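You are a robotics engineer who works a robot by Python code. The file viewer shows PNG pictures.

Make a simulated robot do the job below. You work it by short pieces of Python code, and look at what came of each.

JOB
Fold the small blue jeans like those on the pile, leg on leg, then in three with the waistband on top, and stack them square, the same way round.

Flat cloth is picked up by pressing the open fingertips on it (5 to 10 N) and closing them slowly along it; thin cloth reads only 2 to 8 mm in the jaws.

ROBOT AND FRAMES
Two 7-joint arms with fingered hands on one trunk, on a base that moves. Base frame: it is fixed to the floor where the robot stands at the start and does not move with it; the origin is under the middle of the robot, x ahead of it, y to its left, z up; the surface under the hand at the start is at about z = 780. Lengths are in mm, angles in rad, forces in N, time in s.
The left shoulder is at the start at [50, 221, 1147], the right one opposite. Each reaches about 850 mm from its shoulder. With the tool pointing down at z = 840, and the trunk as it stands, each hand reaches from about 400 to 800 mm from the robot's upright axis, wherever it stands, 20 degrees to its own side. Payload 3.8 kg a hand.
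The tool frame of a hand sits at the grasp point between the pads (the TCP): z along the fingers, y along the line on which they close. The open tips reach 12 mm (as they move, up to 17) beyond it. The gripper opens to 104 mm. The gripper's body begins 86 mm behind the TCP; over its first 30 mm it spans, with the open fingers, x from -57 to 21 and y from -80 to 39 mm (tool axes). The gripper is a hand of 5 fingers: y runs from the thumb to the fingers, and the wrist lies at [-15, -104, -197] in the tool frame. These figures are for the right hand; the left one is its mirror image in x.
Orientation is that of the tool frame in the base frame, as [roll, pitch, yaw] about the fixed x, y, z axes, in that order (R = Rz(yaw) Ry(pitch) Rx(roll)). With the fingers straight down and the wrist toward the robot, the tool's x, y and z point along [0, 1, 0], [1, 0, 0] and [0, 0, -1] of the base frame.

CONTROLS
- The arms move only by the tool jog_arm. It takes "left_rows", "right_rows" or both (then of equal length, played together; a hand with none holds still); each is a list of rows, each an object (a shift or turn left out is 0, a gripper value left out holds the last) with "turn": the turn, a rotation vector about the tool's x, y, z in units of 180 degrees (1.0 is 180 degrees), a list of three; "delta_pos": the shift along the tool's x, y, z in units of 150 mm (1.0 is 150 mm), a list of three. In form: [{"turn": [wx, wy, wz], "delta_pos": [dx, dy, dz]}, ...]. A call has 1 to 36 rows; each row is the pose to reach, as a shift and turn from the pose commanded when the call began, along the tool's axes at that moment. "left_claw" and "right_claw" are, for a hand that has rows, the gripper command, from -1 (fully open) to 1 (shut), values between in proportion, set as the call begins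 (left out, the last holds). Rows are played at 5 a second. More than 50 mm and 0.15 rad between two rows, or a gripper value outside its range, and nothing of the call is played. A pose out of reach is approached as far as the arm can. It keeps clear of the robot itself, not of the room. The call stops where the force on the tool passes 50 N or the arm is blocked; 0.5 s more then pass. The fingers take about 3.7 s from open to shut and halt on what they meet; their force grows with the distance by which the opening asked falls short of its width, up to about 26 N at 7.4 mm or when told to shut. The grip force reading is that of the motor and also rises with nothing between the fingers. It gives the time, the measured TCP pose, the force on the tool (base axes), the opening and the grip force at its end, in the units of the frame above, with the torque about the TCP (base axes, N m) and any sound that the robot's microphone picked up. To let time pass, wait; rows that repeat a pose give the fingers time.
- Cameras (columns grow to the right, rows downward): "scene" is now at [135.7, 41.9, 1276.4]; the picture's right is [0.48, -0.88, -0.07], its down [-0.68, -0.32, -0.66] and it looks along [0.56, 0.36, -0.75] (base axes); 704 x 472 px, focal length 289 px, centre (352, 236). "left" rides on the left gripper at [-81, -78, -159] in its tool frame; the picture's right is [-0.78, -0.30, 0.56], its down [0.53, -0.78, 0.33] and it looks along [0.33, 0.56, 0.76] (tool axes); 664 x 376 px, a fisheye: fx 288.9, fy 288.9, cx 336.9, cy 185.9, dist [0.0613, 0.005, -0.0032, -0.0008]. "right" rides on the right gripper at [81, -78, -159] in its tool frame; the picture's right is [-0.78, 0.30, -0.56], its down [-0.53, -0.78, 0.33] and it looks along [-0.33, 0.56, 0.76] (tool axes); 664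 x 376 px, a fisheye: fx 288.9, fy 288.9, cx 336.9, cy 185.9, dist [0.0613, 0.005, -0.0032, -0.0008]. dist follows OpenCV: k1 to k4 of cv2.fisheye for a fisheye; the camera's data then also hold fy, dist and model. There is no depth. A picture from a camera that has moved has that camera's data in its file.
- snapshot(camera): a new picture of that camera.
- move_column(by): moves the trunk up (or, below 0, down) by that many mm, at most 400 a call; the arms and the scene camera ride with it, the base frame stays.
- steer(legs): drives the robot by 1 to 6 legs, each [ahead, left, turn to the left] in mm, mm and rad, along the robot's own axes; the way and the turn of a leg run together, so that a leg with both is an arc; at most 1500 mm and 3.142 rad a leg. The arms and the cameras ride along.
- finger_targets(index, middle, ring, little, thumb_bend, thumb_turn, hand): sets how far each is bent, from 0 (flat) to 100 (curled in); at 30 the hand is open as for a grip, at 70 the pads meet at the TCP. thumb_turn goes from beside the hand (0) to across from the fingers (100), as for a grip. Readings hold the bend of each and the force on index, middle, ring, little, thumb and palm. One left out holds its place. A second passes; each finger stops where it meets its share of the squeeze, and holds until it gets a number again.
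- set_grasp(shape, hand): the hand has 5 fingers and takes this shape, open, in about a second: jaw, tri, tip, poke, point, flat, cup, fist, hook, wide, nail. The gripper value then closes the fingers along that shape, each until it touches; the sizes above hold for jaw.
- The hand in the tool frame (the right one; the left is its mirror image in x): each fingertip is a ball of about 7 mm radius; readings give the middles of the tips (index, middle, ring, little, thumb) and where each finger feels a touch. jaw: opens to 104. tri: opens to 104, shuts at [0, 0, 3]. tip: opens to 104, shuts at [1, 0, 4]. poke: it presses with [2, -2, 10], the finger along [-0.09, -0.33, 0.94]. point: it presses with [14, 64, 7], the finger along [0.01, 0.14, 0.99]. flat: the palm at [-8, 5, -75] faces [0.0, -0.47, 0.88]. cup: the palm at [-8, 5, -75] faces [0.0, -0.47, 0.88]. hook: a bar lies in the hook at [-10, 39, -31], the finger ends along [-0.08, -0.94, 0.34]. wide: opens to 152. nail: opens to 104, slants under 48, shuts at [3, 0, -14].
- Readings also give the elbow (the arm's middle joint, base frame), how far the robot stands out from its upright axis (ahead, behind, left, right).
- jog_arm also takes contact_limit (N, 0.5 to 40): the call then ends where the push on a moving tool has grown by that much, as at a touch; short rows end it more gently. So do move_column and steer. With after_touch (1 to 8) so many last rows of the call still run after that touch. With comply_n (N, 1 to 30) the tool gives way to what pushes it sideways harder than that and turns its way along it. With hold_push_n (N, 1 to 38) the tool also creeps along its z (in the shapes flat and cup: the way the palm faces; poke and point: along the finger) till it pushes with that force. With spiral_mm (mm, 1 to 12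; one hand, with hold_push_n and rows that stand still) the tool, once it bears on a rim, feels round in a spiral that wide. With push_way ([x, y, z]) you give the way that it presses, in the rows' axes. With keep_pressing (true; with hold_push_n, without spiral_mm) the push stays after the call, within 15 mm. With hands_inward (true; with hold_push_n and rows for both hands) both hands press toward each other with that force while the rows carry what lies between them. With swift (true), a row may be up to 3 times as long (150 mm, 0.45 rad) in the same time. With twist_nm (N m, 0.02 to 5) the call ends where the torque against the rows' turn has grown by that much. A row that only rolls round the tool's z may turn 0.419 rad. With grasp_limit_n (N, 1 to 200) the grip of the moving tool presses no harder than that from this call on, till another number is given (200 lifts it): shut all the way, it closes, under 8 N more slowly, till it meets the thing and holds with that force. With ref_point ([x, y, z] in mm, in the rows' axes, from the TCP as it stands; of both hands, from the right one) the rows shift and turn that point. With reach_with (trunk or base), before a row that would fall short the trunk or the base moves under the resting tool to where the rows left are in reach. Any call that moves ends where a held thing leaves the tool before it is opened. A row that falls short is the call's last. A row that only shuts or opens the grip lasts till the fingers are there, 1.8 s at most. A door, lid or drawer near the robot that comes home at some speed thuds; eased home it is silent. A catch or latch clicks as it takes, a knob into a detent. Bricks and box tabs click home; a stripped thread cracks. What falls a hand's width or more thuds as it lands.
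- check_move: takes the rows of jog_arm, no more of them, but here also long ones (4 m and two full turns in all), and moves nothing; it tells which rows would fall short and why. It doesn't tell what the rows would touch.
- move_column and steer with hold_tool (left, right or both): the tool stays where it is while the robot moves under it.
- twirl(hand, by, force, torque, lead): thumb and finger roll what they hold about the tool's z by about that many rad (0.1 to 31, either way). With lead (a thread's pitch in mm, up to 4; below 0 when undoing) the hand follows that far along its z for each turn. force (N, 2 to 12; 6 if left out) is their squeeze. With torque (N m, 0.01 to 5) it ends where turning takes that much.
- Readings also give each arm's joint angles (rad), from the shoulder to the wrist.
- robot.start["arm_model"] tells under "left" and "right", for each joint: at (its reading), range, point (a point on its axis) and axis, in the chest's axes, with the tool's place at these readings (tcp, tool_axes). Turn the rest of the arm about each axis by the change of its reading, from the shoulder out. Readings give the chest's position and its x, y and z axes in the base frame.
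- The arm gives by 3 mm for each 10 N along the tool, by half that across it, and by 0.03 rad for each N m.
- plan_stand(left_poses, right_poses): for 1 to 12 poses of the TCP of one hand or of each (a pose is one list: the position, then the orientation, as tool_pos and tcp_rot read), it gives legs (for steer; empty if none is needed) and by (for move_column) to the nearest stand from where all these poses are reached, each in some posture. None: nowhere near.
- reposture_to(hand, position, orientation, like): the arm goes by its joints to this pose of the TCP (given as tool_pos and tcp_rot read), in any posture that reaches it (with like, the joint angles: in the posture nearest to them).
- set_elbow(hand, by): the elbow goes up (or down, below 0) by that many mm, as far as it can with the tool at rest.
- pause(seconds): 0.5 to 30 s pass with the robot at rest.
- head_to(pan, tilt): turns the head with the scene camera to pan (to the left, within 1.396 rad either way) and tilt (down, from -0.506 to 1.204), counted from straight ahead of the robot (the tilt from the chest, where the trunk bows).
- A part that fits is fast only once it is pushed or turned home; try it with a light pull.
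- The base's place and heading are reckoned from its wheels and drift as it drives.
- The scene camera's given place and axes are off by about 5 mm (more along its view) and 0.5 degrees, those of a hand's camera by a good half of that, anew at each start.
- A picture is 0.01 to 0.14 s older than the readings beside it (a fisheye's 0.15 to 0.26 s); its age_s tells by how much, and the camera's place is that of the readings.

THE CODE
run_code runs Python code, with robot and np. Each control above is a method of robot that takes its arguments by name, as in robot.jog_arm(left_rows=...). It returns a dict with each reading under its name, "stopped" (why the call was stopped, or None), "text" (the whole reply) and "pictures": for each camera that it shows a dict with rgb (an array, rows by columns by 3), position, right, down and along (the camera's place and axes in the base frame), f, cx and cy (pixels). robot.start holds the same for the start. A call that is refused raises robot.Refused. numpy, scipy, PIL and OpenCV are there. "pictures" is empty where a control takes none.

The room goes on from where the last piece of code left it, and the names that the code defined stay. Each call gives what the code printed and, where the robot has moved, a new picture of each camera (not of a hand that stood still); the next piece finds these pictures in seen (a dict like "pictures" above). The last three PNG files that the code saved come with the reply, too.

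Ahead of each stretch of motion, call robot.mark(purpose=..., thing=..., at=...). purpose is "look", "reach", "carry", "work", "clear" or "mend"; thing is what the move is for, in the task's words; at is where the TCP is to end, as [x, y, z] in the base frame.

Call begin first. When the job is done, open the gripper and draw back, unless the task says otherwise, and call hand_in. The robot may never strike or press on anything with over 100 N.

Request:
begin()

```text
The code runs in /workdir/runs/start0.
time: 0.0
left_tool_pos: [426.9, 447.3, 1019.5]
left_tcp_rot: [-3.138, 0.005, 1.571]
left_force: [0.0, 0.0, 0.0]
left_torque: [0.0, 0.0, 0.0]
left_gripper_width: 103.7
left_finger_force: 0.1
left_shape: jaw
left_bend: [30.0, 30.0, 30.0, 30.0, 30.0, 97.0]
left_finger forces: [0.0, 0.0, 0.0, 0.1, 0.0, 0.0]
left_fingertips: [[-6.5, 57.7, 3.8], [11.4, 58.4, 3.3], [27.6, 60.1, -0.3], [42.9, 56.3, -19.1], [-0.1, -58.6, 2.0]]
left_joint angles: [0.281, 0.866, 0.572, 2.059, 1.009, -1.803, 0.052]
left_elbow: [100.1, 454.0, 975.0]
right_tool_pos: [492.8, 62.6, 1101.0]
right_tcp_rot: [-3.135, 0.009, 1.571]
right_force: [0.0, 0.0, 0.0]
right_torque: [0.0, 0.0, 0.0]
right_gripper_width: 103.7
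right_finger_force: 0.0
right_shape: jaw
right_bend: [30.0, 30.0, 30.0, 30.0, 30.0, 97.0]
right_finger forces: [0.0, 0.0, 0.1, 0.1, 0.0, 0.0]
right_fingertips: [[6.3, 57.6, 3.2], [-10.9, 58.3, 3.9], [-28.0, 58.7, 0.2], [-43.5, 56.2, -18.9], [0.2, -59.3, 1.8]]
right_joint angles: [1.955, 0.251, -1.386, 1.676, -1.948, 1.691, -1.778]
right_elbow: [331.1, -266.0, 1222.1]
trunk travel left (down, up): [-225.0, 231.0]
robot x, y, heading: [-0.0, 0.3, 0.002]
stands out: [570.0, 320.0, 520.0, 330.0]
chest position: [10.9, 0.3, 1152.7]
chest axes: [[0.9901, 0.0, -0.1406], [0.0, 1.0, -0.0001], [0.1406, 0.0001, 0.9901]]
head pan, tilt: [0.503, 0.719]
at 0 s; pictures: scene, right, left
```

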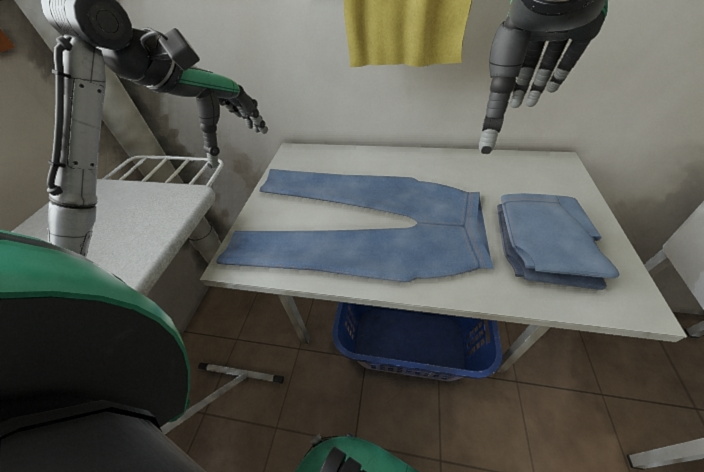

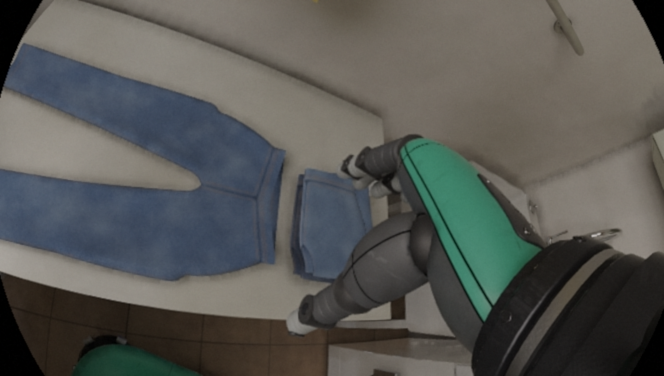

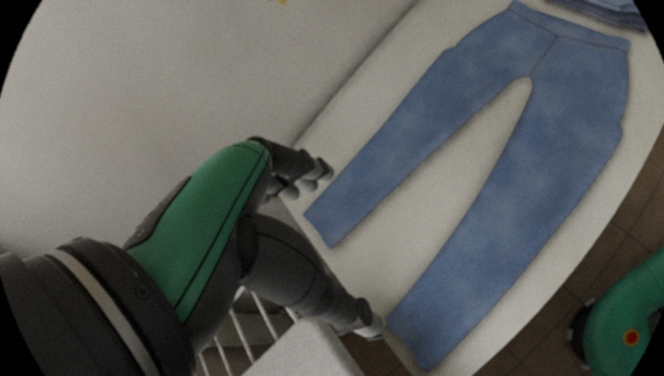

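```python
import cv2, numpy as np
from PIL import Image
S=robot.start
print(S.keys())
for k,v in S['pictures'].items():
    print(k,{a:(b if a!='rgb' else b.shape) for a,b in v.items()})
def save(name,rgb,scale=1,box=None):
    im=Image.fromarray(np.asarray(rgb).astype(np.uint8))
    if box: im=im.crop(box)
    im=im.resize((int(im.width*scale),int(im.height*scale)),Image.LANCZOS)
    im.save(name)
save('a.png',S['pictures']['scene']['rgb'],3,(180,120,700,360))
save('b.png',S['pictures']['scene']['rgb'],8,(470,170,650,310))
save('c.png',S['pictures']['right']['rgb'],7,(250,140,410,300))
print(S['arm_model'])
```

```text
dict_keys(['stopped', 'text', 'time', 'left_tool_pos', 'left_tcp_rot', 'left_force', 'left_torque', 'left_gripper_width', 'left_finger_force', 'left_shape', 'left_bend', 'left_finger forces', 'left_fingertips', 'left_joint angles', 'left_elbow', 'right_tool_pos', 'right_tcp_rot', 'right_force', 'right_torque', 'right_gripper_width', 'right_finger_force', 'right_shape', 'right_bend', 'right_finger forces', 'right_fingertips', 'right_joint angles', 'right_elbow', 'trunk travel left (down, up)', 'robot x, y, heading', 'stands out', 'chest position', 'chest axes', 'head pan, tilt', 'pictures', 'arm_model'])
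scene {'position': array([ 135.7,   41.9, 1276.4]), 'right': array([ 0.4767, -0.8764, -0.0676]), 'down': array([-0.6777, -0.3175, -0.6633]), 'along': array([ 0.5599,  0.362 , -0.7453]), 'f': 289.2, 'cx': 352.0, 'cy': 236.0, 'age_s': 0.05, 'rgb': (472, 704, 3)}
right {'position': array([ 415.9,  143.5, 1260.7]), 'right': array([ 0.2999, -0.771 ,  0.5619]), 'down': array([-0.779 , -0.5379, -0.3223]), 'along': array([ 0.5507, -0.341 , -0.7618]), 'f': 288.9, 'cx': 336.9, 'cy': 185.9, 'fy': 288.9, 'dist': array([ 0.0613,  0.005 , -0.0032, -0.0008]), 'model': 'fisheye', 'age_s': 0.216, 'rgb': (376, 664, 3)}
left {'position': array([ 349.8,  367.1, 1179.3]), 'right': array([-0.2981, -0.7798, -0.5504]), 'down': array([-0.7787,  0.5322, -0.3321]), 'along': array([ 0.5519,  0.3297, -0.7659]), 'f': 288.9, 'cx': 336.9, 'cy': 185.9, 'fy': 288.9, 'dist': array([ 0.0613,  0.005 , -0.0032, -0.0008]), 'model': 'fisheye', 'age_s': 0.198, 'rgb': (376, 664, 3)}
{'left': {'at': [0.28152, 0.86516, 0.57317, 2.05949, 1.00897, -1.80293, 0.05236], 'range': [[-1.15192, 2.96706], [-0.40143, 2.56563], [-2.56563, 2.56563], [0.03491, 2.51327], [-2.86234, 2.86234], [-2.00713, 2.00713], [-3.00197, 3.00197]], 'point': [[39.7, 151.9, 0.2], [39.7, 221.0, 0.3], [55.5, 287.7, -54.3], [112.8, 453.7, -163.0], [182.4, 473.5, -81.4], [299.9, 463.0, 107.9], [338.7, 462.8, 68.9]], 'axis': [[0.0, -1.0, -0.0001], [0.9606, 0.0, 0.2781], [-0.1803, -0.7613, 0.6229], [0.6988, -0.5448, -0.4636], [-0.5266, 0.0469, -0.8488], [-0.0375, -0.9988, -0.0319], [-0.7054, 0.0039, 0.7088]], 'slides': [False, False, False, False, False, False, False], 'tcp': [430.3, 447.1, -73.1], 'tool_axes': [[0.0005, 1.0, -0.005], [0.9906, 0.0002, 0.1367], [0.1367, -0.005, -0.9906]]}, 'right': {'at': [1.95494, 0.25133, -1.38614, 1.67587, -1.94726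, 1.69122, -1.77936], 'range': [[-1.15192, 2.96706], [-0.40143, 2.56563], [-2.56563, 2.56563], [0.03491, 2.51327], [-2.86234, 2.86234], [-2.00713, 2.00713], [-3.00197, 3.00197]], 'point': [[39.7, -152.2, 0.2], [39.7, -221.2, 0.2], [118.4, -243.0, 32.0], [306.6, -265.7, 114.0], [340.1, -168.0, 148.8], [354.1, 49.0, 198.5], [392.8, 48.6, 159.4]], 'axis': [[0.0, -1.0, -0.0001], [0.3749, 0.0001, -0.927], [0.8979, -0.2488, 0.3631], [-0.4109, -0.178, 0.8941], [0.0628, 0.9729, 0.2225], [-0.6947, 0.2026, -0.6901], [0.7038, -0.0065, -0.7104]], 'slides': [False, False, False, False, False, False, False], 'tcp': [484.1, 62.4, 16.9], 'tool_axes': [[0.0014, 1.0, -0.0078], [0.9909, -0.0003, 0.1345], [0.1345, -0.0079, -0.9909]]}}
at 0 s; pictures: a.png, b.png, c.png
```

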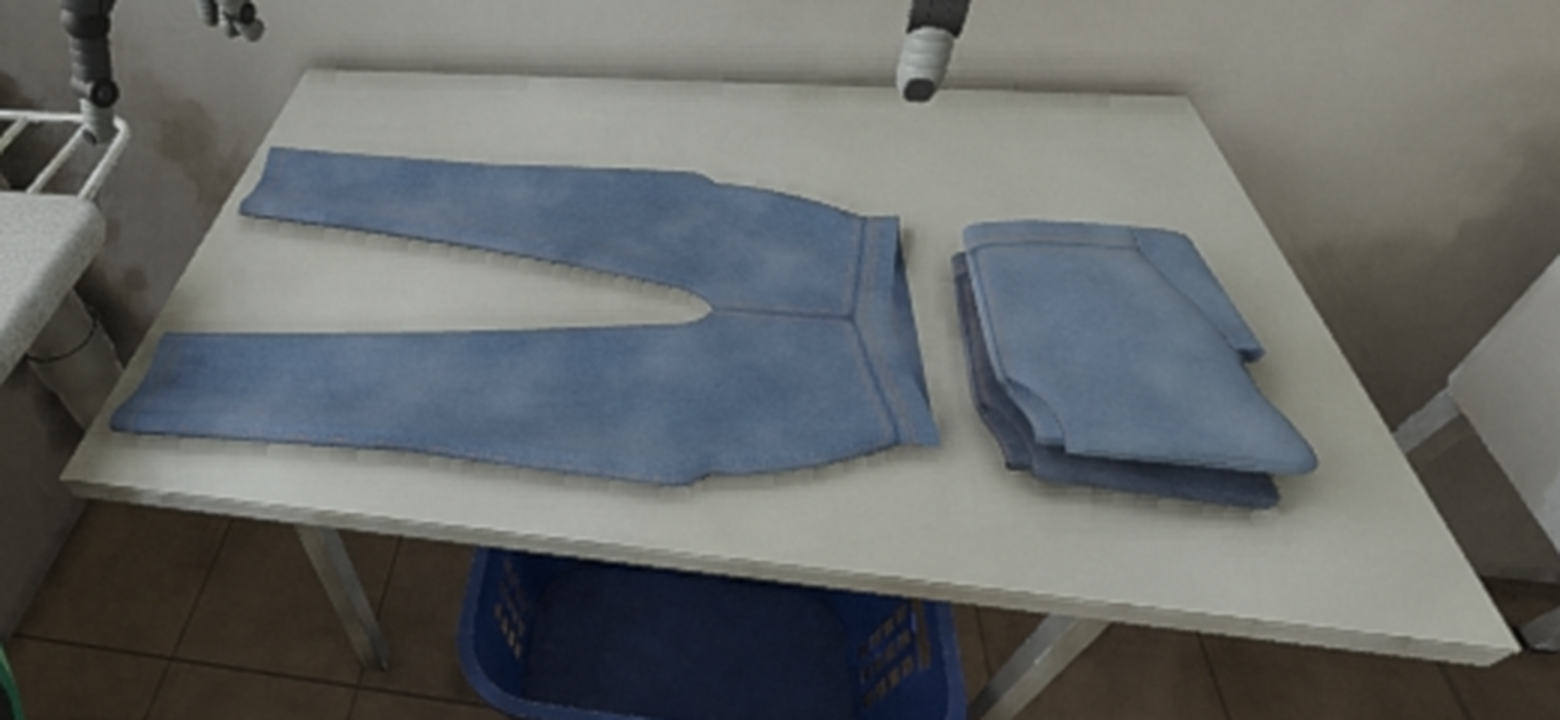

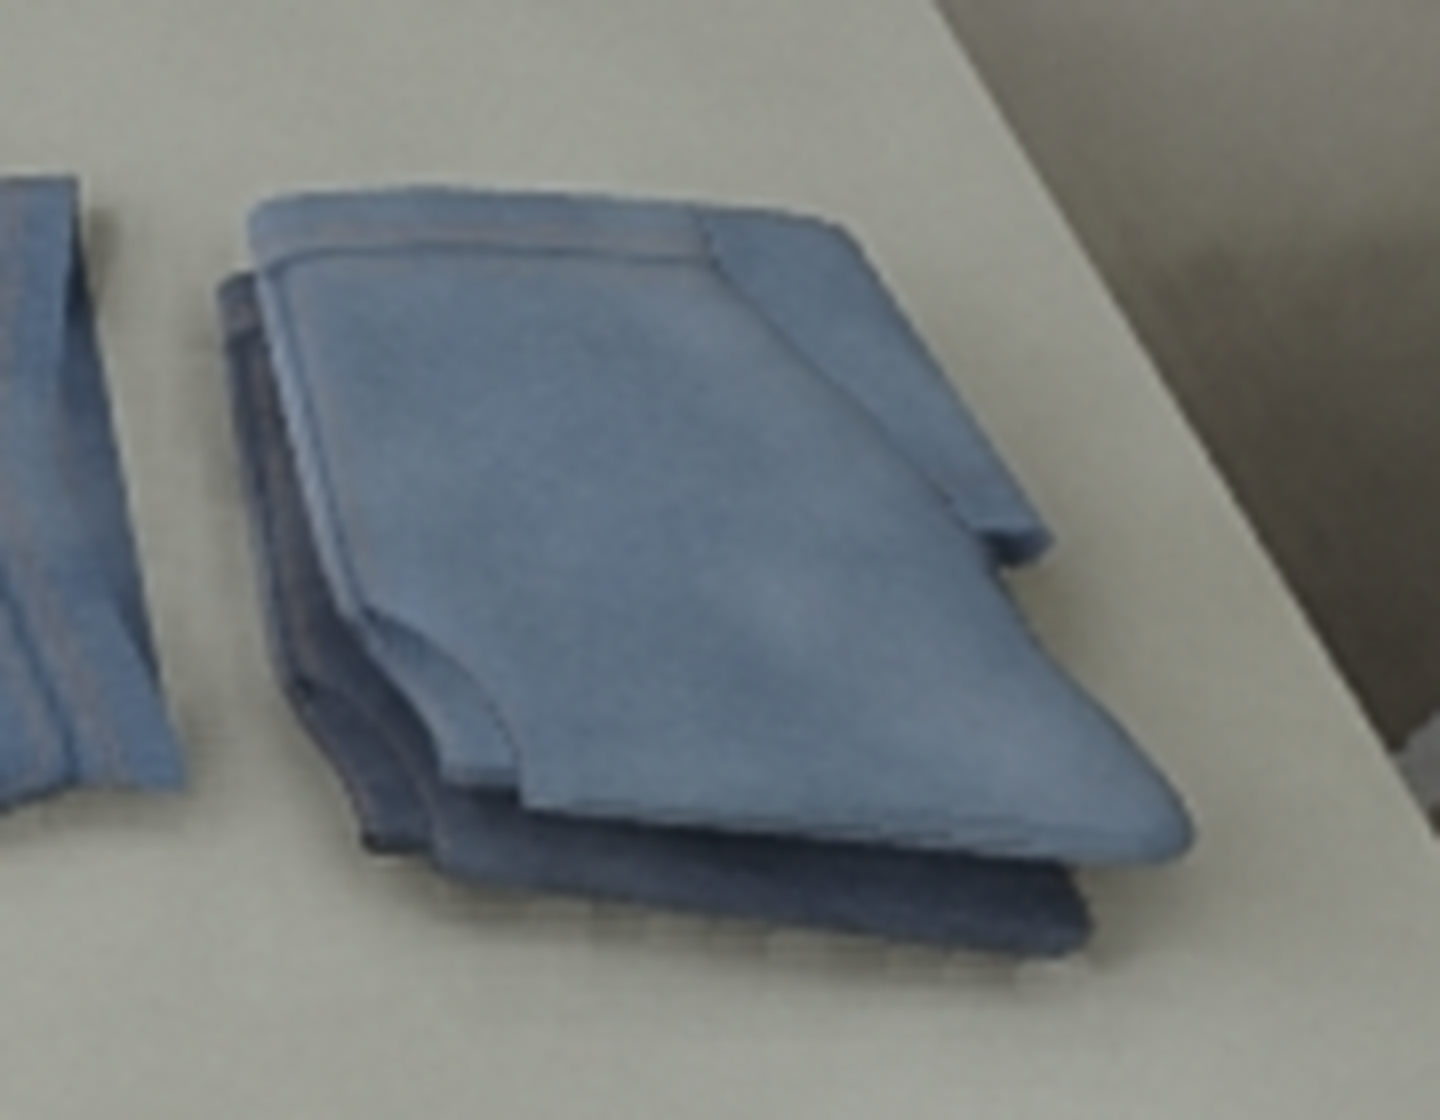

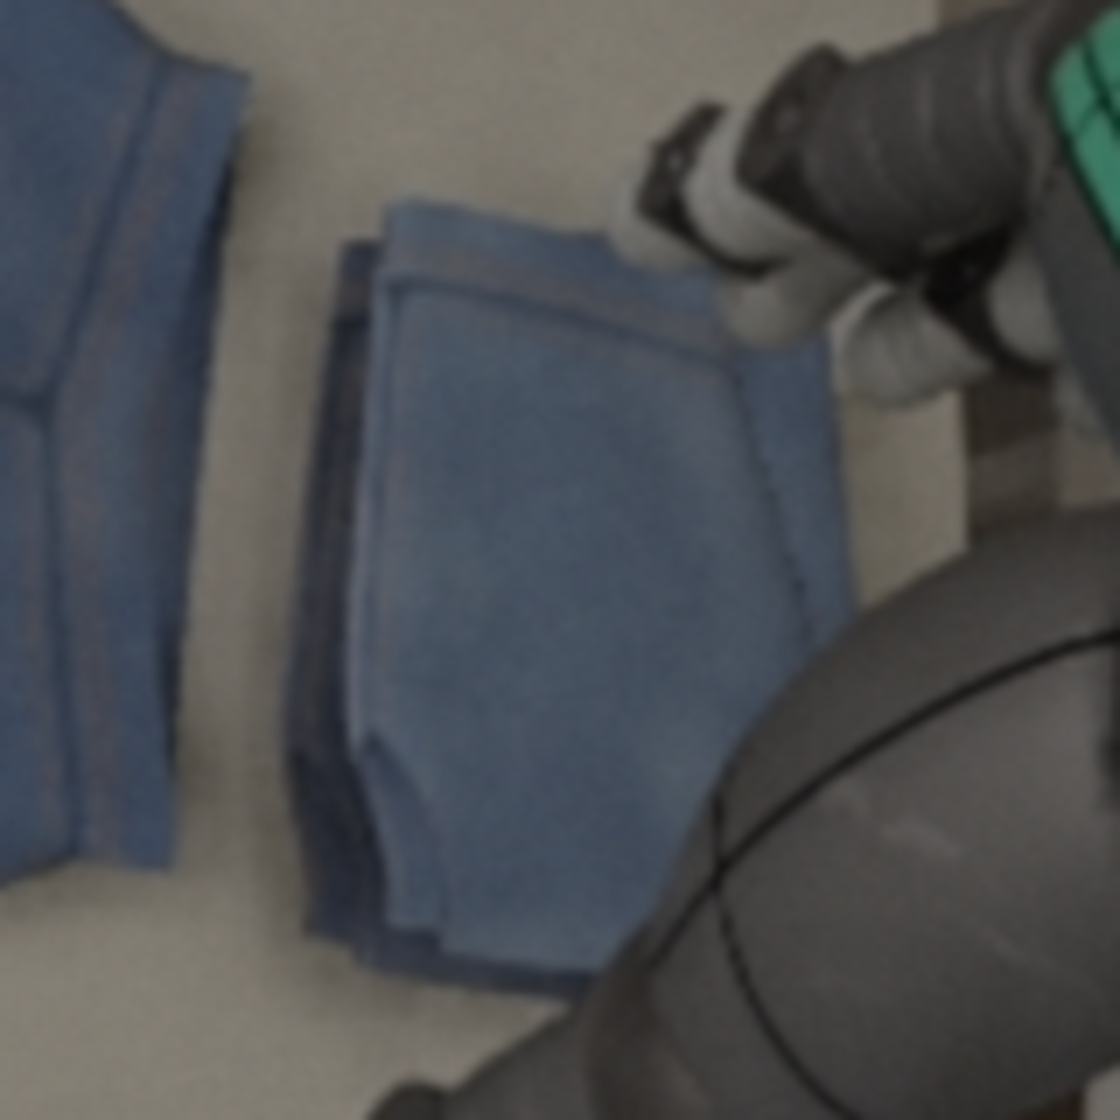

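```python
def proj(c,P):
    P=np.asarray(P,float); d=P-c['position']
    x=d@c['right']; y=d@c['down']; z=d@c['along']
    if c.get('model')=='fisheye':
        r=np.hypot(x,y); th=np.arctan2(r,z); k=c['dist']
        td=th*(1+k[0]*th**2+k[1]*th**4+k[2]*th**6+k[3]*th**8)
        s=td/np.maximum(r,1e-9)
        u=c['cx']+c['f']*x*s; v=c['cy']+c['fy']*y*s
        bad=th>1.45
    else:
        u=c['cx']+c['f']*x/z; v=c['cy']+c['f']*y/z; bad=z<=0
    u=np.where(bad,-1e4,u); v=np.where(bad,-1e4,v)
    return np.stack([u,v],-1)
def ray(c,u,v):
    x=(u-c['cx'])/c['f']; y=(v-c['cy'])/c['f']
    if c.get('model')=='fisheye':
        td=np.hypot(x,y); th=td; k=c['dist']
        for _ in range(20):
            th=td/(1+k[0]*th**2+k[1]*th**4+k[2]*th**6+k[3]*th**8)
        s=np.sin(th)/max(td,1e-9); d=np.array([x*s,y*s,np.cos(th)])
    else: d=np.array([x,y,1.])
    d=d[0]*c['right']+d[1]*c['down']+d[2]*c['along']
    return d/np.linalg.norm(d)
def onz(c,u,v,z=780):
    d=ray(c,u,v); return c['position']+d*(z-c['position'][2])/d[2]
def tri(*obs):
    A=np.zeros((3,3));b=np.zeros(3)
    for c,u,v in obs:
        d=ray(c,u,v);M=np.eye(3)-np.outer(d,d);A+=M;b+=M@c['position']
    p=np.linalg.solve(A,b)
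    return p,[float(np.linalg.norm(np.cross(p-c['position'],ray(c,u,v)))) for c,u,v in obs]
def ortho(c,name=None,z=780,xr=(200,1000),yr=(-400,900),s=1.0,grid=50,gain=1.3):
    xs=np.arange(xr[1],xr[0],-1/s); ys=np.arange(yr[1],yr[0],-1/s)
    X,Y=np.meshgrid(xs,ys,indexing='ij')
    uv=proj(c,np.stack([X,Y,np.full_like(X,z)],-1)).astype(np.float32)
    im=cv2.remap(np.ascontiguousarray(c['rgb']),uv[...,0],uv[...,1],cv2.INTER_CUBIC)
    im=np.clip(im*gain,0,255).astype(np.uint8)
    if grid:
        ov=im.copy()
        for x in range(int(np.ceil(xr[0]/grid))*grid,xr[1],grid):
            r=int((xr[1]-x)*s); cv2.line(ov,(0,r),(im.shape[1],r),(255,255,0),1); cv2.putText(im,str(x),(2,r-2),0,0.4,(255,0,0),1);cv2.putText(ov,str(x),(2,r-2),0,0.4,(255,0,0),1)
        for y in range(int(np.ceil(yr[0]/grid))*grid,yr[1],grid):
            q=int((yr[1]-y)*s); cv2.line(ov,(q,0),(q,im.shape[0]),(255,255,0),1); cv2.putText(im,str(y),(q+2,12),0,0.4,(255,0,0),1);cv2.putText(ov,str(y),(q+2,12),0,0.4,(255,0,0),1)
        im=cv2.addWeighted(ov,0.3,im,0.7,0)
    if name: Image.fromarray(im).save(name)
    return im
P=S['pictures']
for n,k in zip('abc',['scene','right','left']): ortho(P[k],n+'.png',xr=(100,1000),yr=(-400,900),s=1.1)
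```

```text
at 0 s; pictures: a.png, b.png, c.png
```

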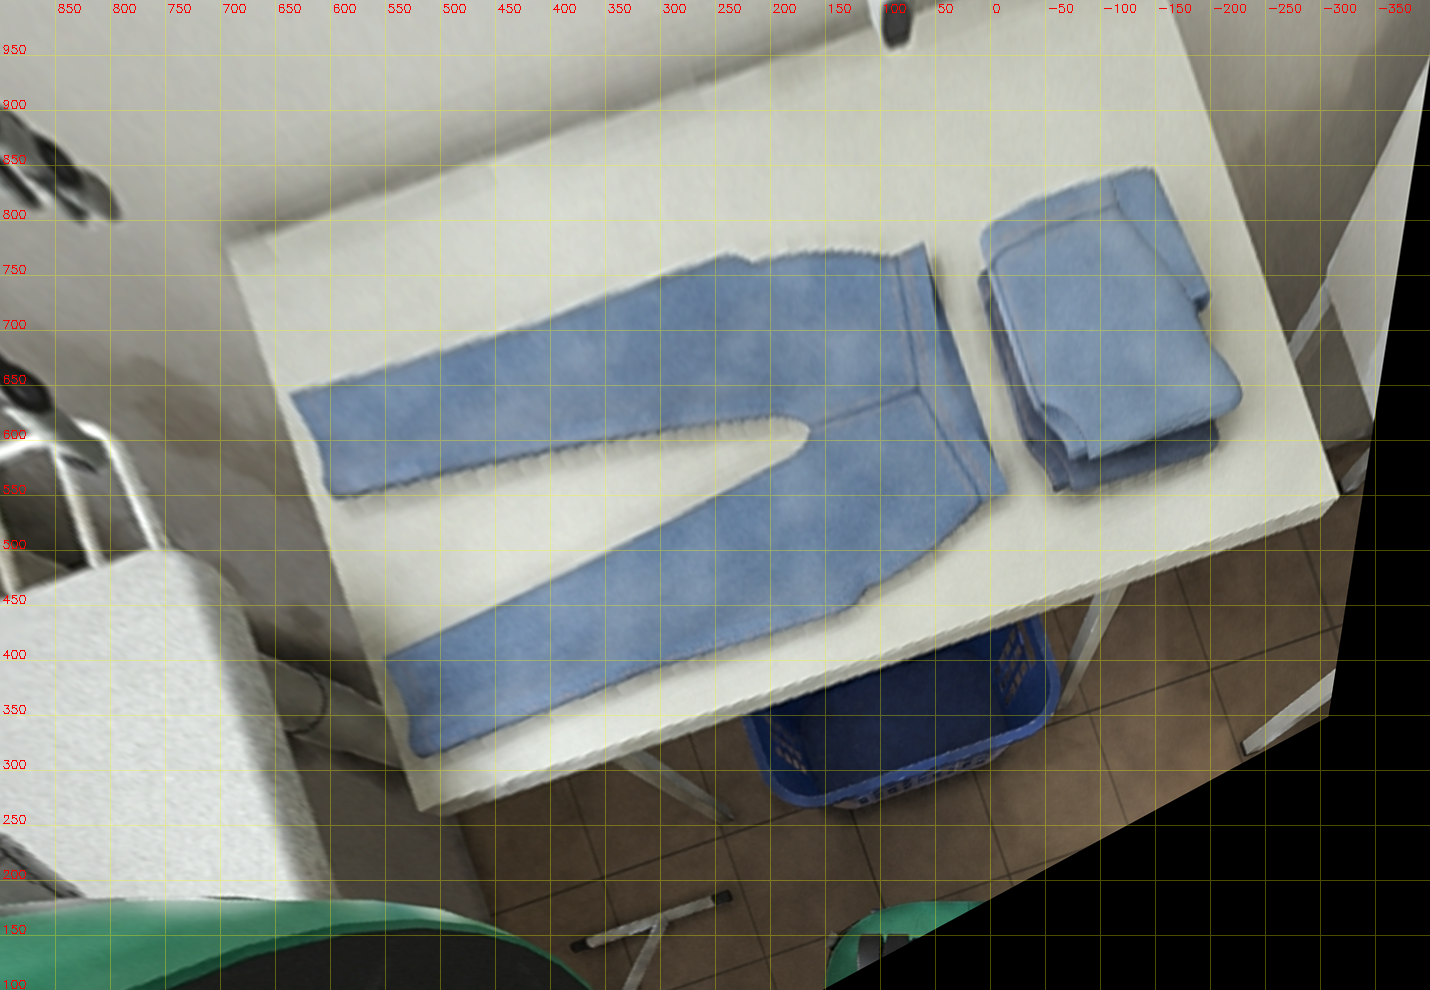

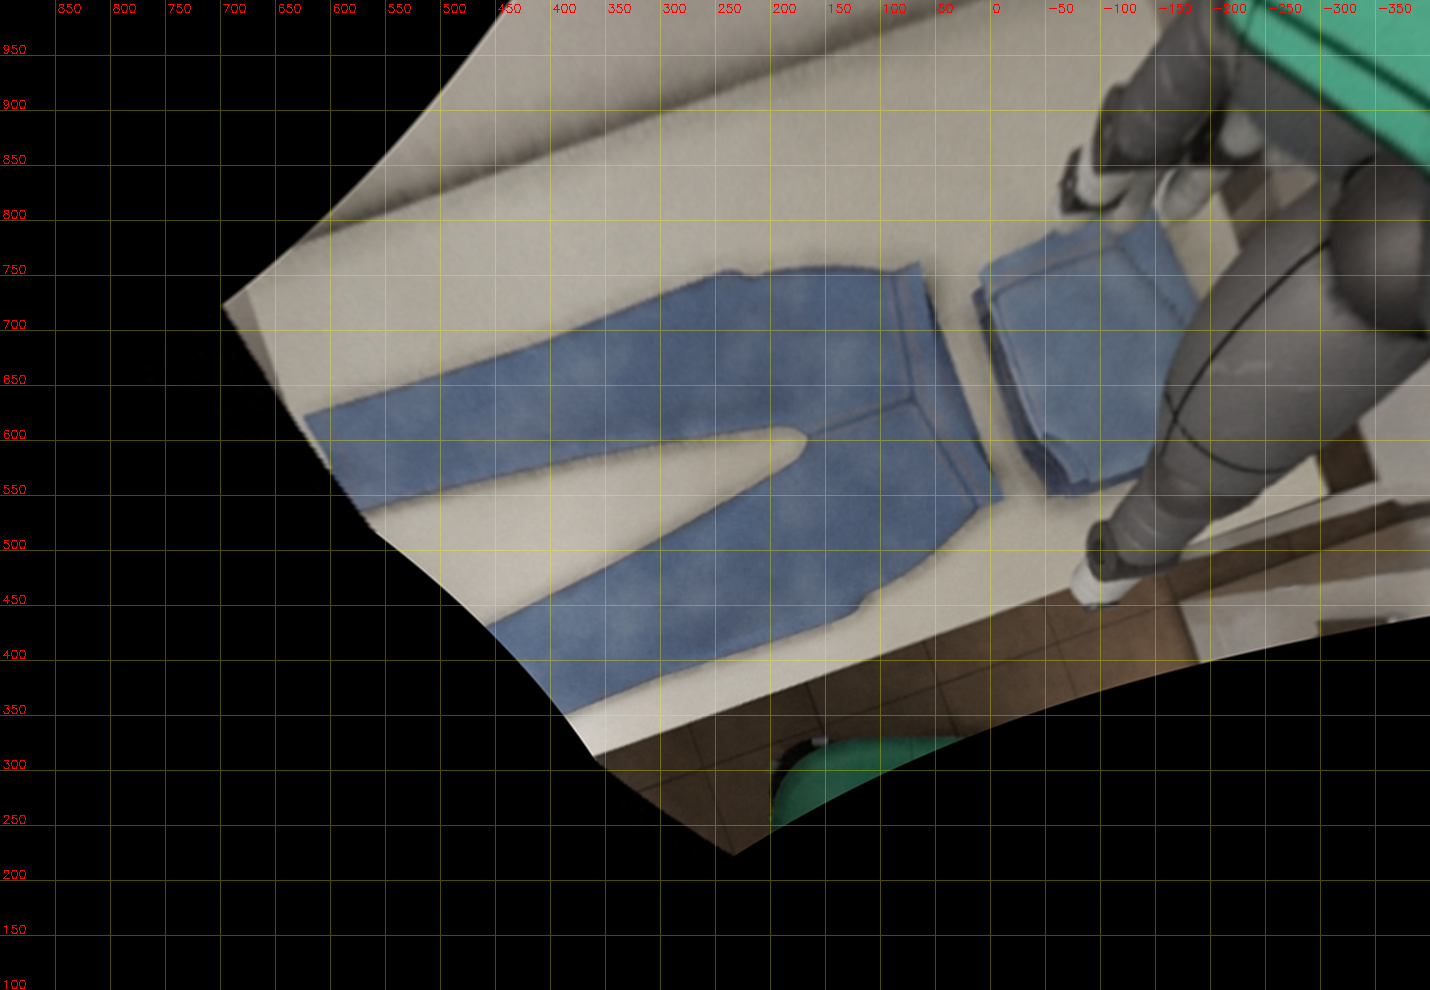

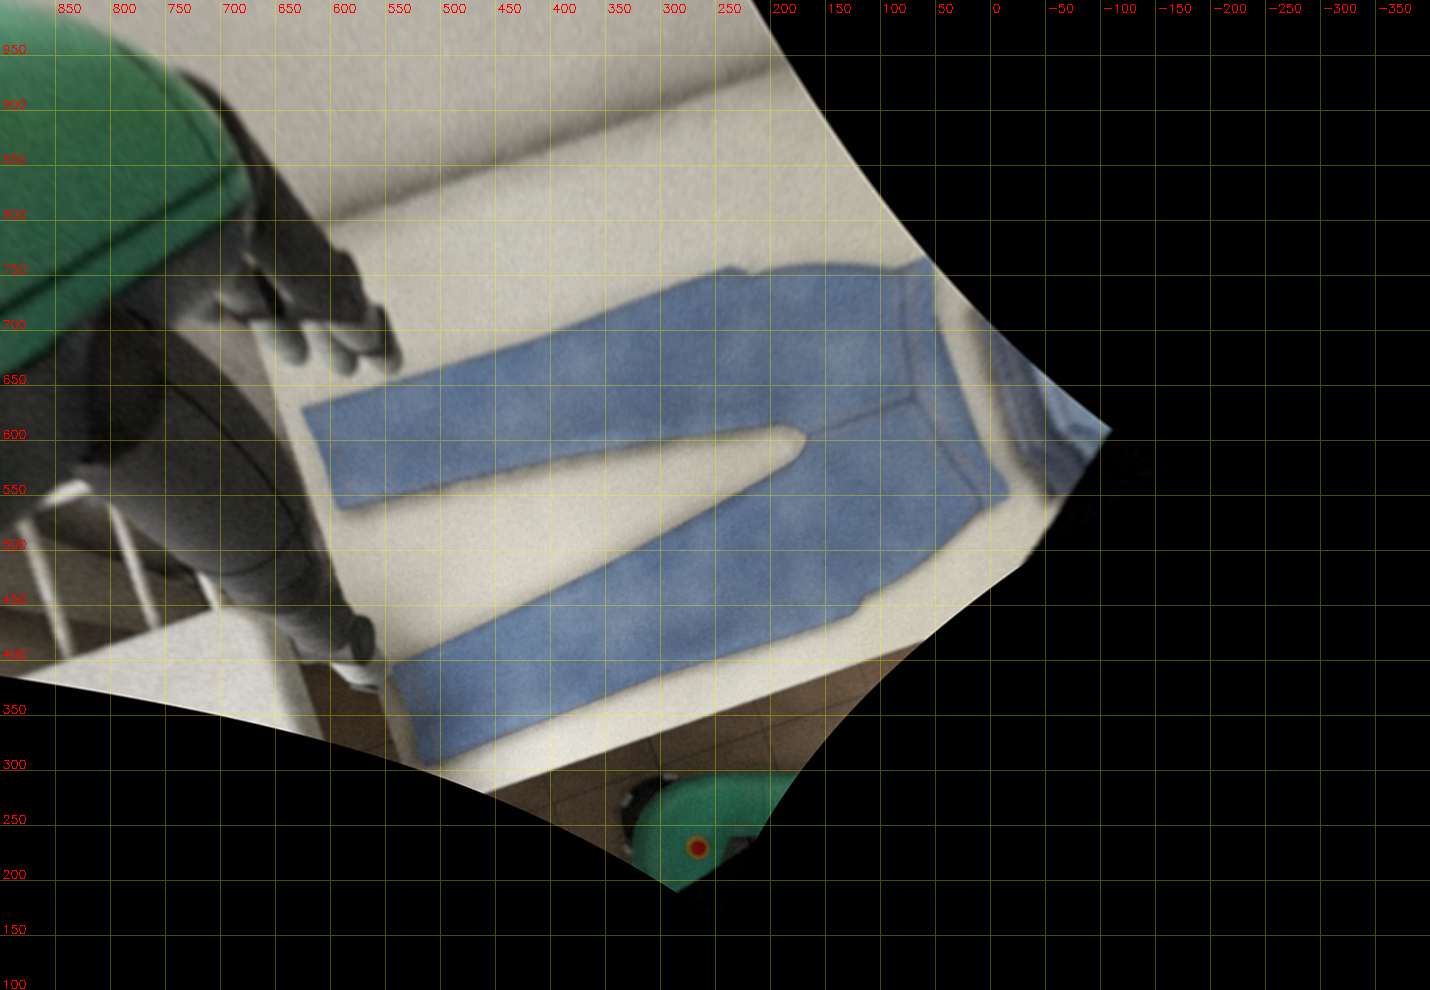

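```python
sc,rc,lc=P['scene'],P['right'],P['left']
def px(c,x,y,z=780): return tuple(proj(c,[x,y,z]))
def o2b(col,row): return (1000-row/1.1,900-col/1.1)
def T3(pts):
    obs=[(c,)+px(c,*o2b(*p)) for c,p in zip((sc,rc,lc),pts) if p]
    return tri(*obs)
print('crotch',T3([(810,430),(807,438),(807,436)]))
print('waist mid',T3([(918,391),(913,399),(914,398)]))
print('waist near',T3([(1007,493),(1004,499),(1010,498)]))
print('waist far',T3([(923,242),(919,262),None]))
print('hem far out',T3([(289,395),(304,415),(302,408)]))
print('hem far in',T3([(333,498),None,(338,510)]))
print('hem near in',T3([(385,658),None,(392,665)]))
print('hem near out',T3([(420,757),None,(426,765)]))
# pile
def pb(u,v): return (sc,470+u/8-.5,170+v/8-.5)
def pc(u,v): return (rc,250+u/7-.5,140+v/7-.5)
print('pile far left',tri(pb(252,208),pc(390,207)))
print('pile band left',tri(pb(280,268),pc(400,283)))
print('pile band right',tri(pb(715,262),pc(735,365)))
print('pile crotch',tri(pb(368,608),pc(368,738)))
print('pile near left',tri(pb(522,805),pc(442,948)))
print('pile near left2',tri(pb(442,775),pc(388,925)))
print('dark near left',tri(pb(362,850),pc(308,935)))
print('dark far left',tri(pb(218,282),pc(343,243)))
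ortho(sc,'a.png',z=0,xr=(-200,1200),yr=(-800,1200),s=0.7,grid=100,gain=2)
ortho(lc,'b.png',z=0,xr=(-200,1200),yr=(-800,1200),s=0.7,grid=100,gain=2)
ortho(rc,'c.png',z=0,xr=(-200,1200),yr=(-800,1200),s=0.7,grid=100,gain=2)
```

```text
crotch (array([603.50528733, 165.30209172, 781.68570916]), [3.8361410556798345, 2.433007919741833, 1.7318852960760027])
waist mid (array([638.83687205,  68.13933823, 781.16610331]), [4.238294167592901, 2.714392926908472, 1.6092430305888188])
waist near (array([545.18204146, -12.84389913, 785.87810818]), [2.2342443897394926, 1.9619471365810195, 0.7161836232744941])
waist far (array([749.1515445 ,  63.92173844, 801.12067825]), [4.393957892644499, 4.393957892644661])
hem far out (array([615.96078055, 609.63477709, 800.13487174]), [3.2250386662467965, 4.315732063030929, 2.8839425847757045])
hem far in (array([532.80689527, 583.26892427, 793.87088186]), [3.354248650257042, 3.354248650257208])
hem near in (array([394.59330576, 537.64022243, 792.59276098]), [0.7352541621776847, 0.7352541621776205])
hem near out (array([306.82663318, 507.55669958, 792.09951179]), [1.1512158061267992, 1.151215806126749])
pile far left (array([725.10643038,  16.55093922, 823.1903468 ]), [4.99716758963251, 4.997167589632533])
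pile band left (array([709.45201285,   4.08884061, 818.10861529]), [4.224598110346252, 4.224598110346061])
pile band right (array([746.69344597, -97.19342667, 826.30325585]), [4.37094256688737, 4.37094256688725])
pile crotch (array([590.89968643, -36.37146979, 819.45331497]), [3.6802975408024556, 3.6802975408023397])
pile near left (array([554.36507893, -79.06557832, 809.9336069 ]), [2.6333769051163896, 2.6333769051164837])
pile near left2 (array([551.86918288, -60.97375412, 814.06034453]), [2.6202310996783402, 2.620231099678365])
dark near left (array([548.47664447, -54.47971065, 783.39241872]), [2.348431242259858, 2.348431242259829])
dark far left (array([724.95727811,  17.04507555, 795.18554622]), [4.488040455786825, 4.4880404557868205])
at 0 s; pictures: a.png, b.png, c.png
```

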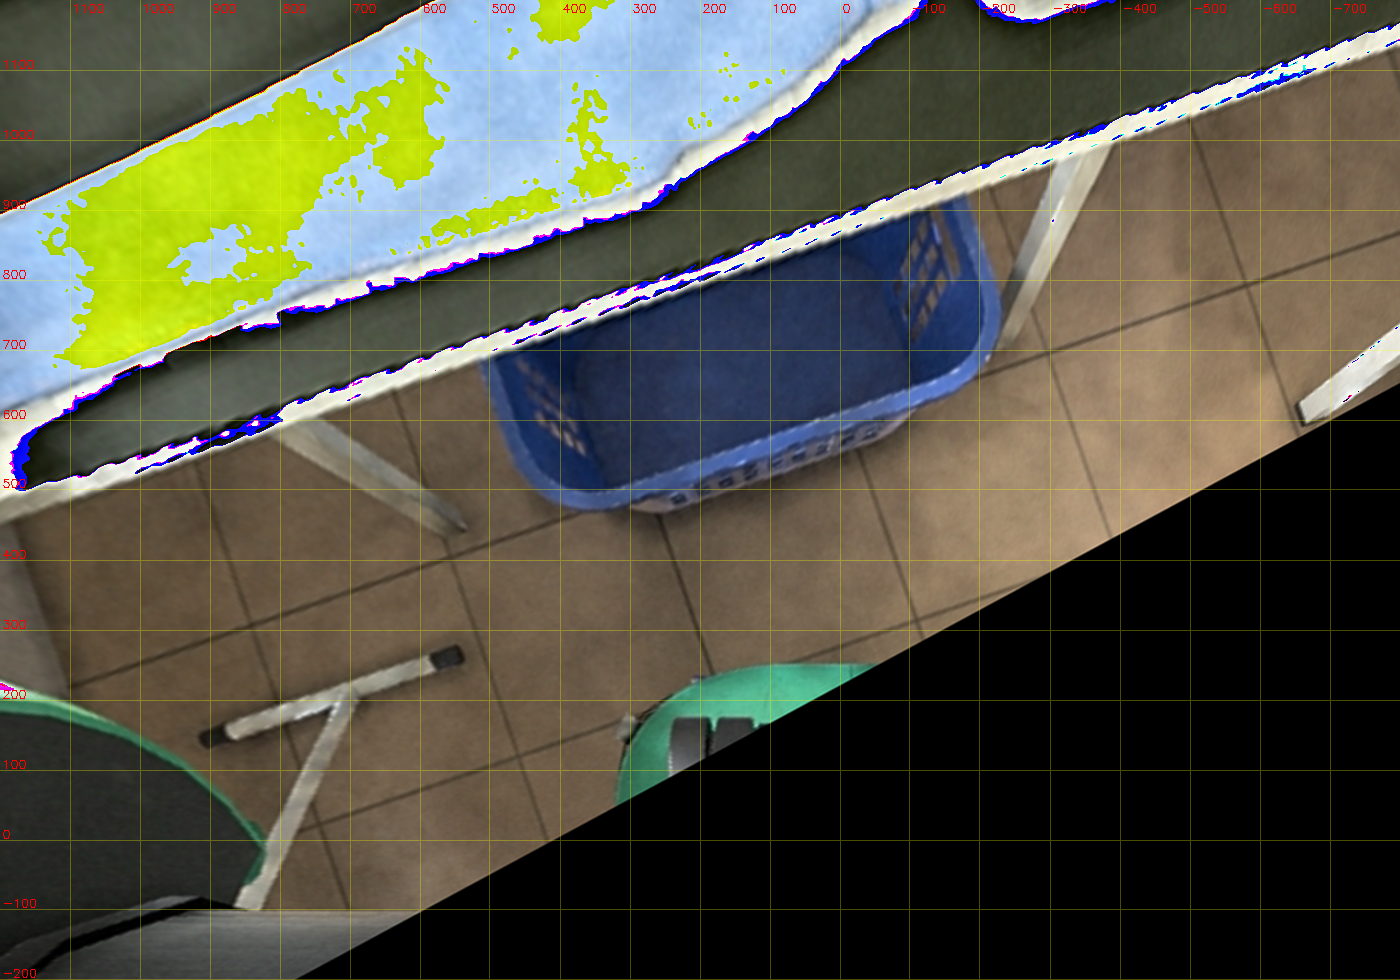

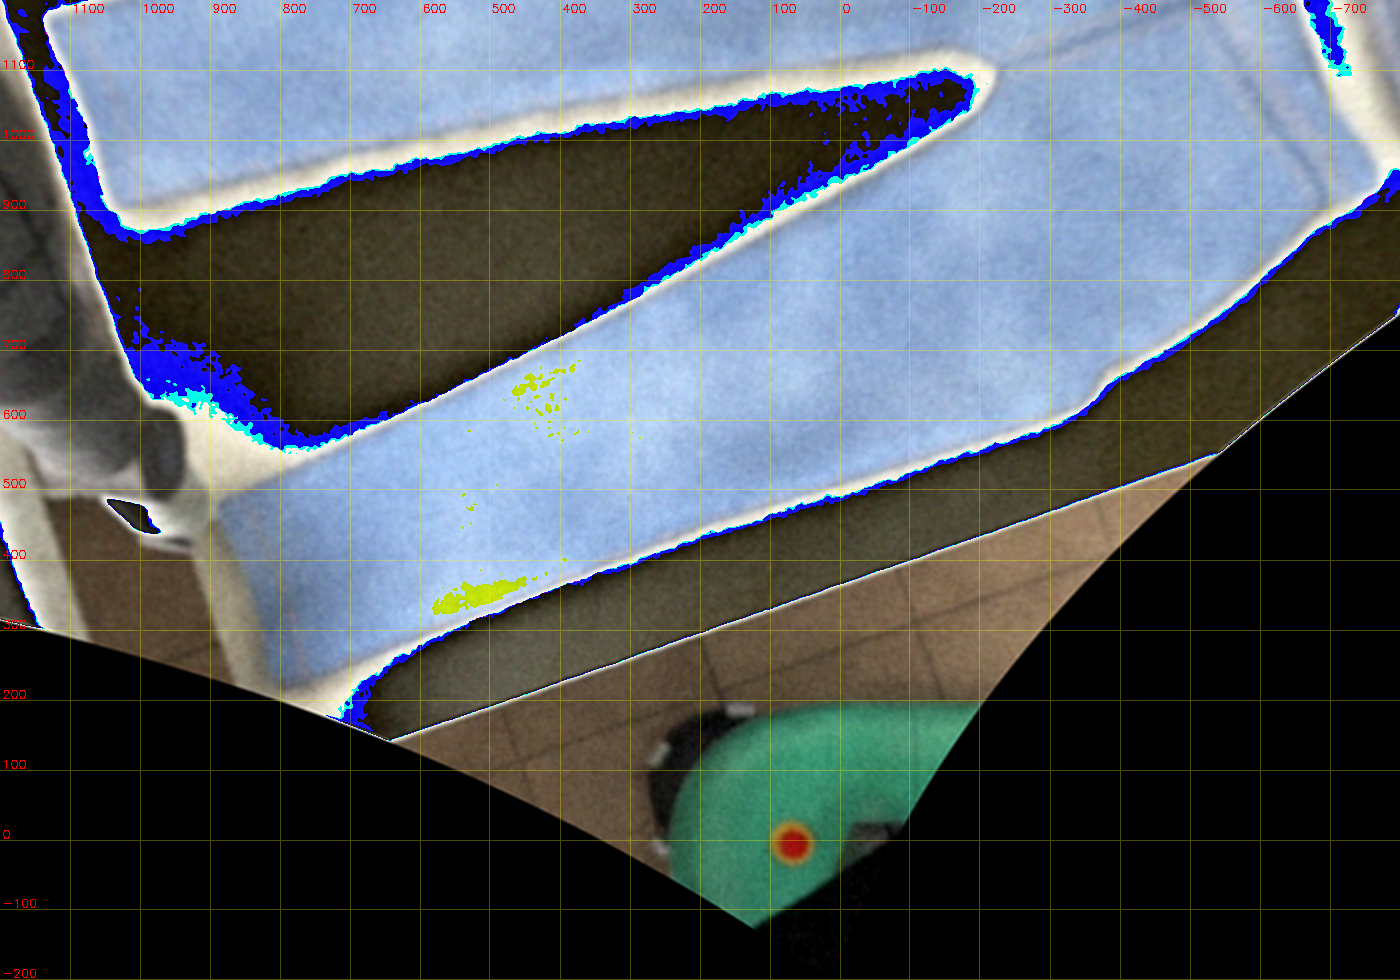

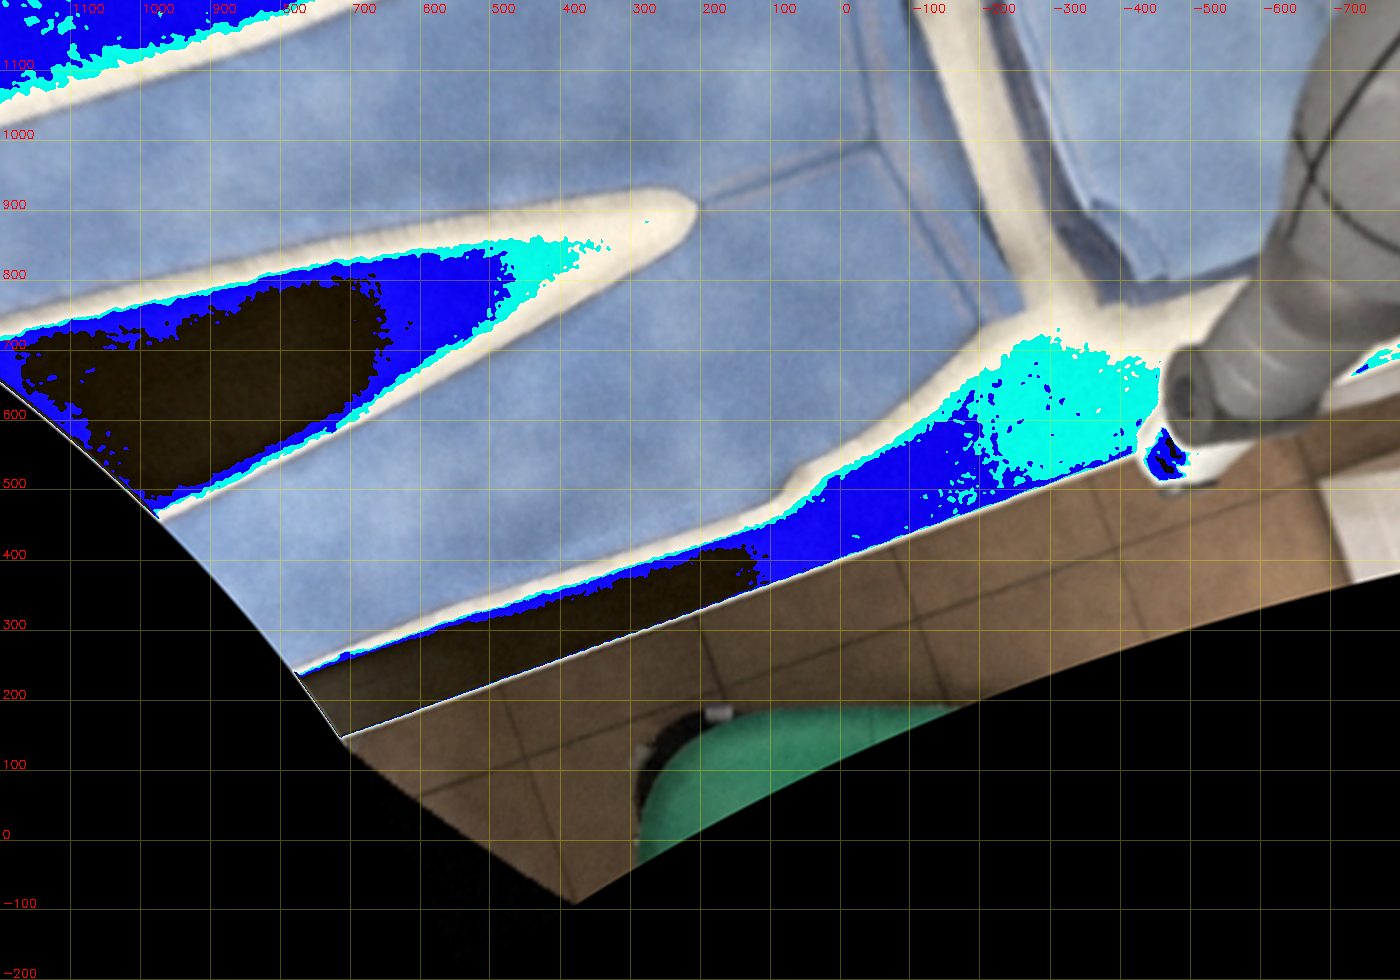

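```python
print('board corner',T3([(185,550),None,(243,607)]))
A0=0.329
U=np.array([np.cos(A0),np.sin(A0),0]);V=np.array([-np.sin(A0),np.cos(A0),0]);Z=np.array([0,0,1.])
RT=np.stack([U,V,Z],1)
def t2b(p): return np.asarray(p,float)@RT.T
def b2t(p): return np.asarray(p,float)@RT
def camT(c):
    d=dict(c)
    for k in('position','right','down','along'): d[k]=b2t(c[k])
    return d
def ot(c,name=None,z=785,ur=(380,900),vr=(-500,500),s=1.5,grid=50,gain=1.4):
    return ortho(camT(c),name,z,ur,vr,s,grid,float(gain))
ot(sc,'a.png');ot(lc,'b.png');
ot(sc,'c.png',z=818,ur=(460,780),vr=(-480,-160),s=3,grid=20)
p,_=T3([(185,550),None,(243,607)]);print(b2t(p))
for uv in [(213,192),(170,265),(140,305),(100,180),(0,237)]: print(b2t(onz(sc,*uv,p[2])))
```

```text
board corner (array([426.64815809, 600.08727298, 877.36824791]), [3.6217899053440514, 3.621789905344144])
[597.651566   430.05347534 877.36824791]
[584.93942658 417.57122259 877.36824791]
[383.95230809 396.46020381 877.36824791]
[303.72341981 399.10769593 877.36824791]
[602.899993   735.56608927 877.36824791]
[405.74404069 810.50771341 877.36824791]
at 0 s; pictures: a.png, b.png, c.png
```

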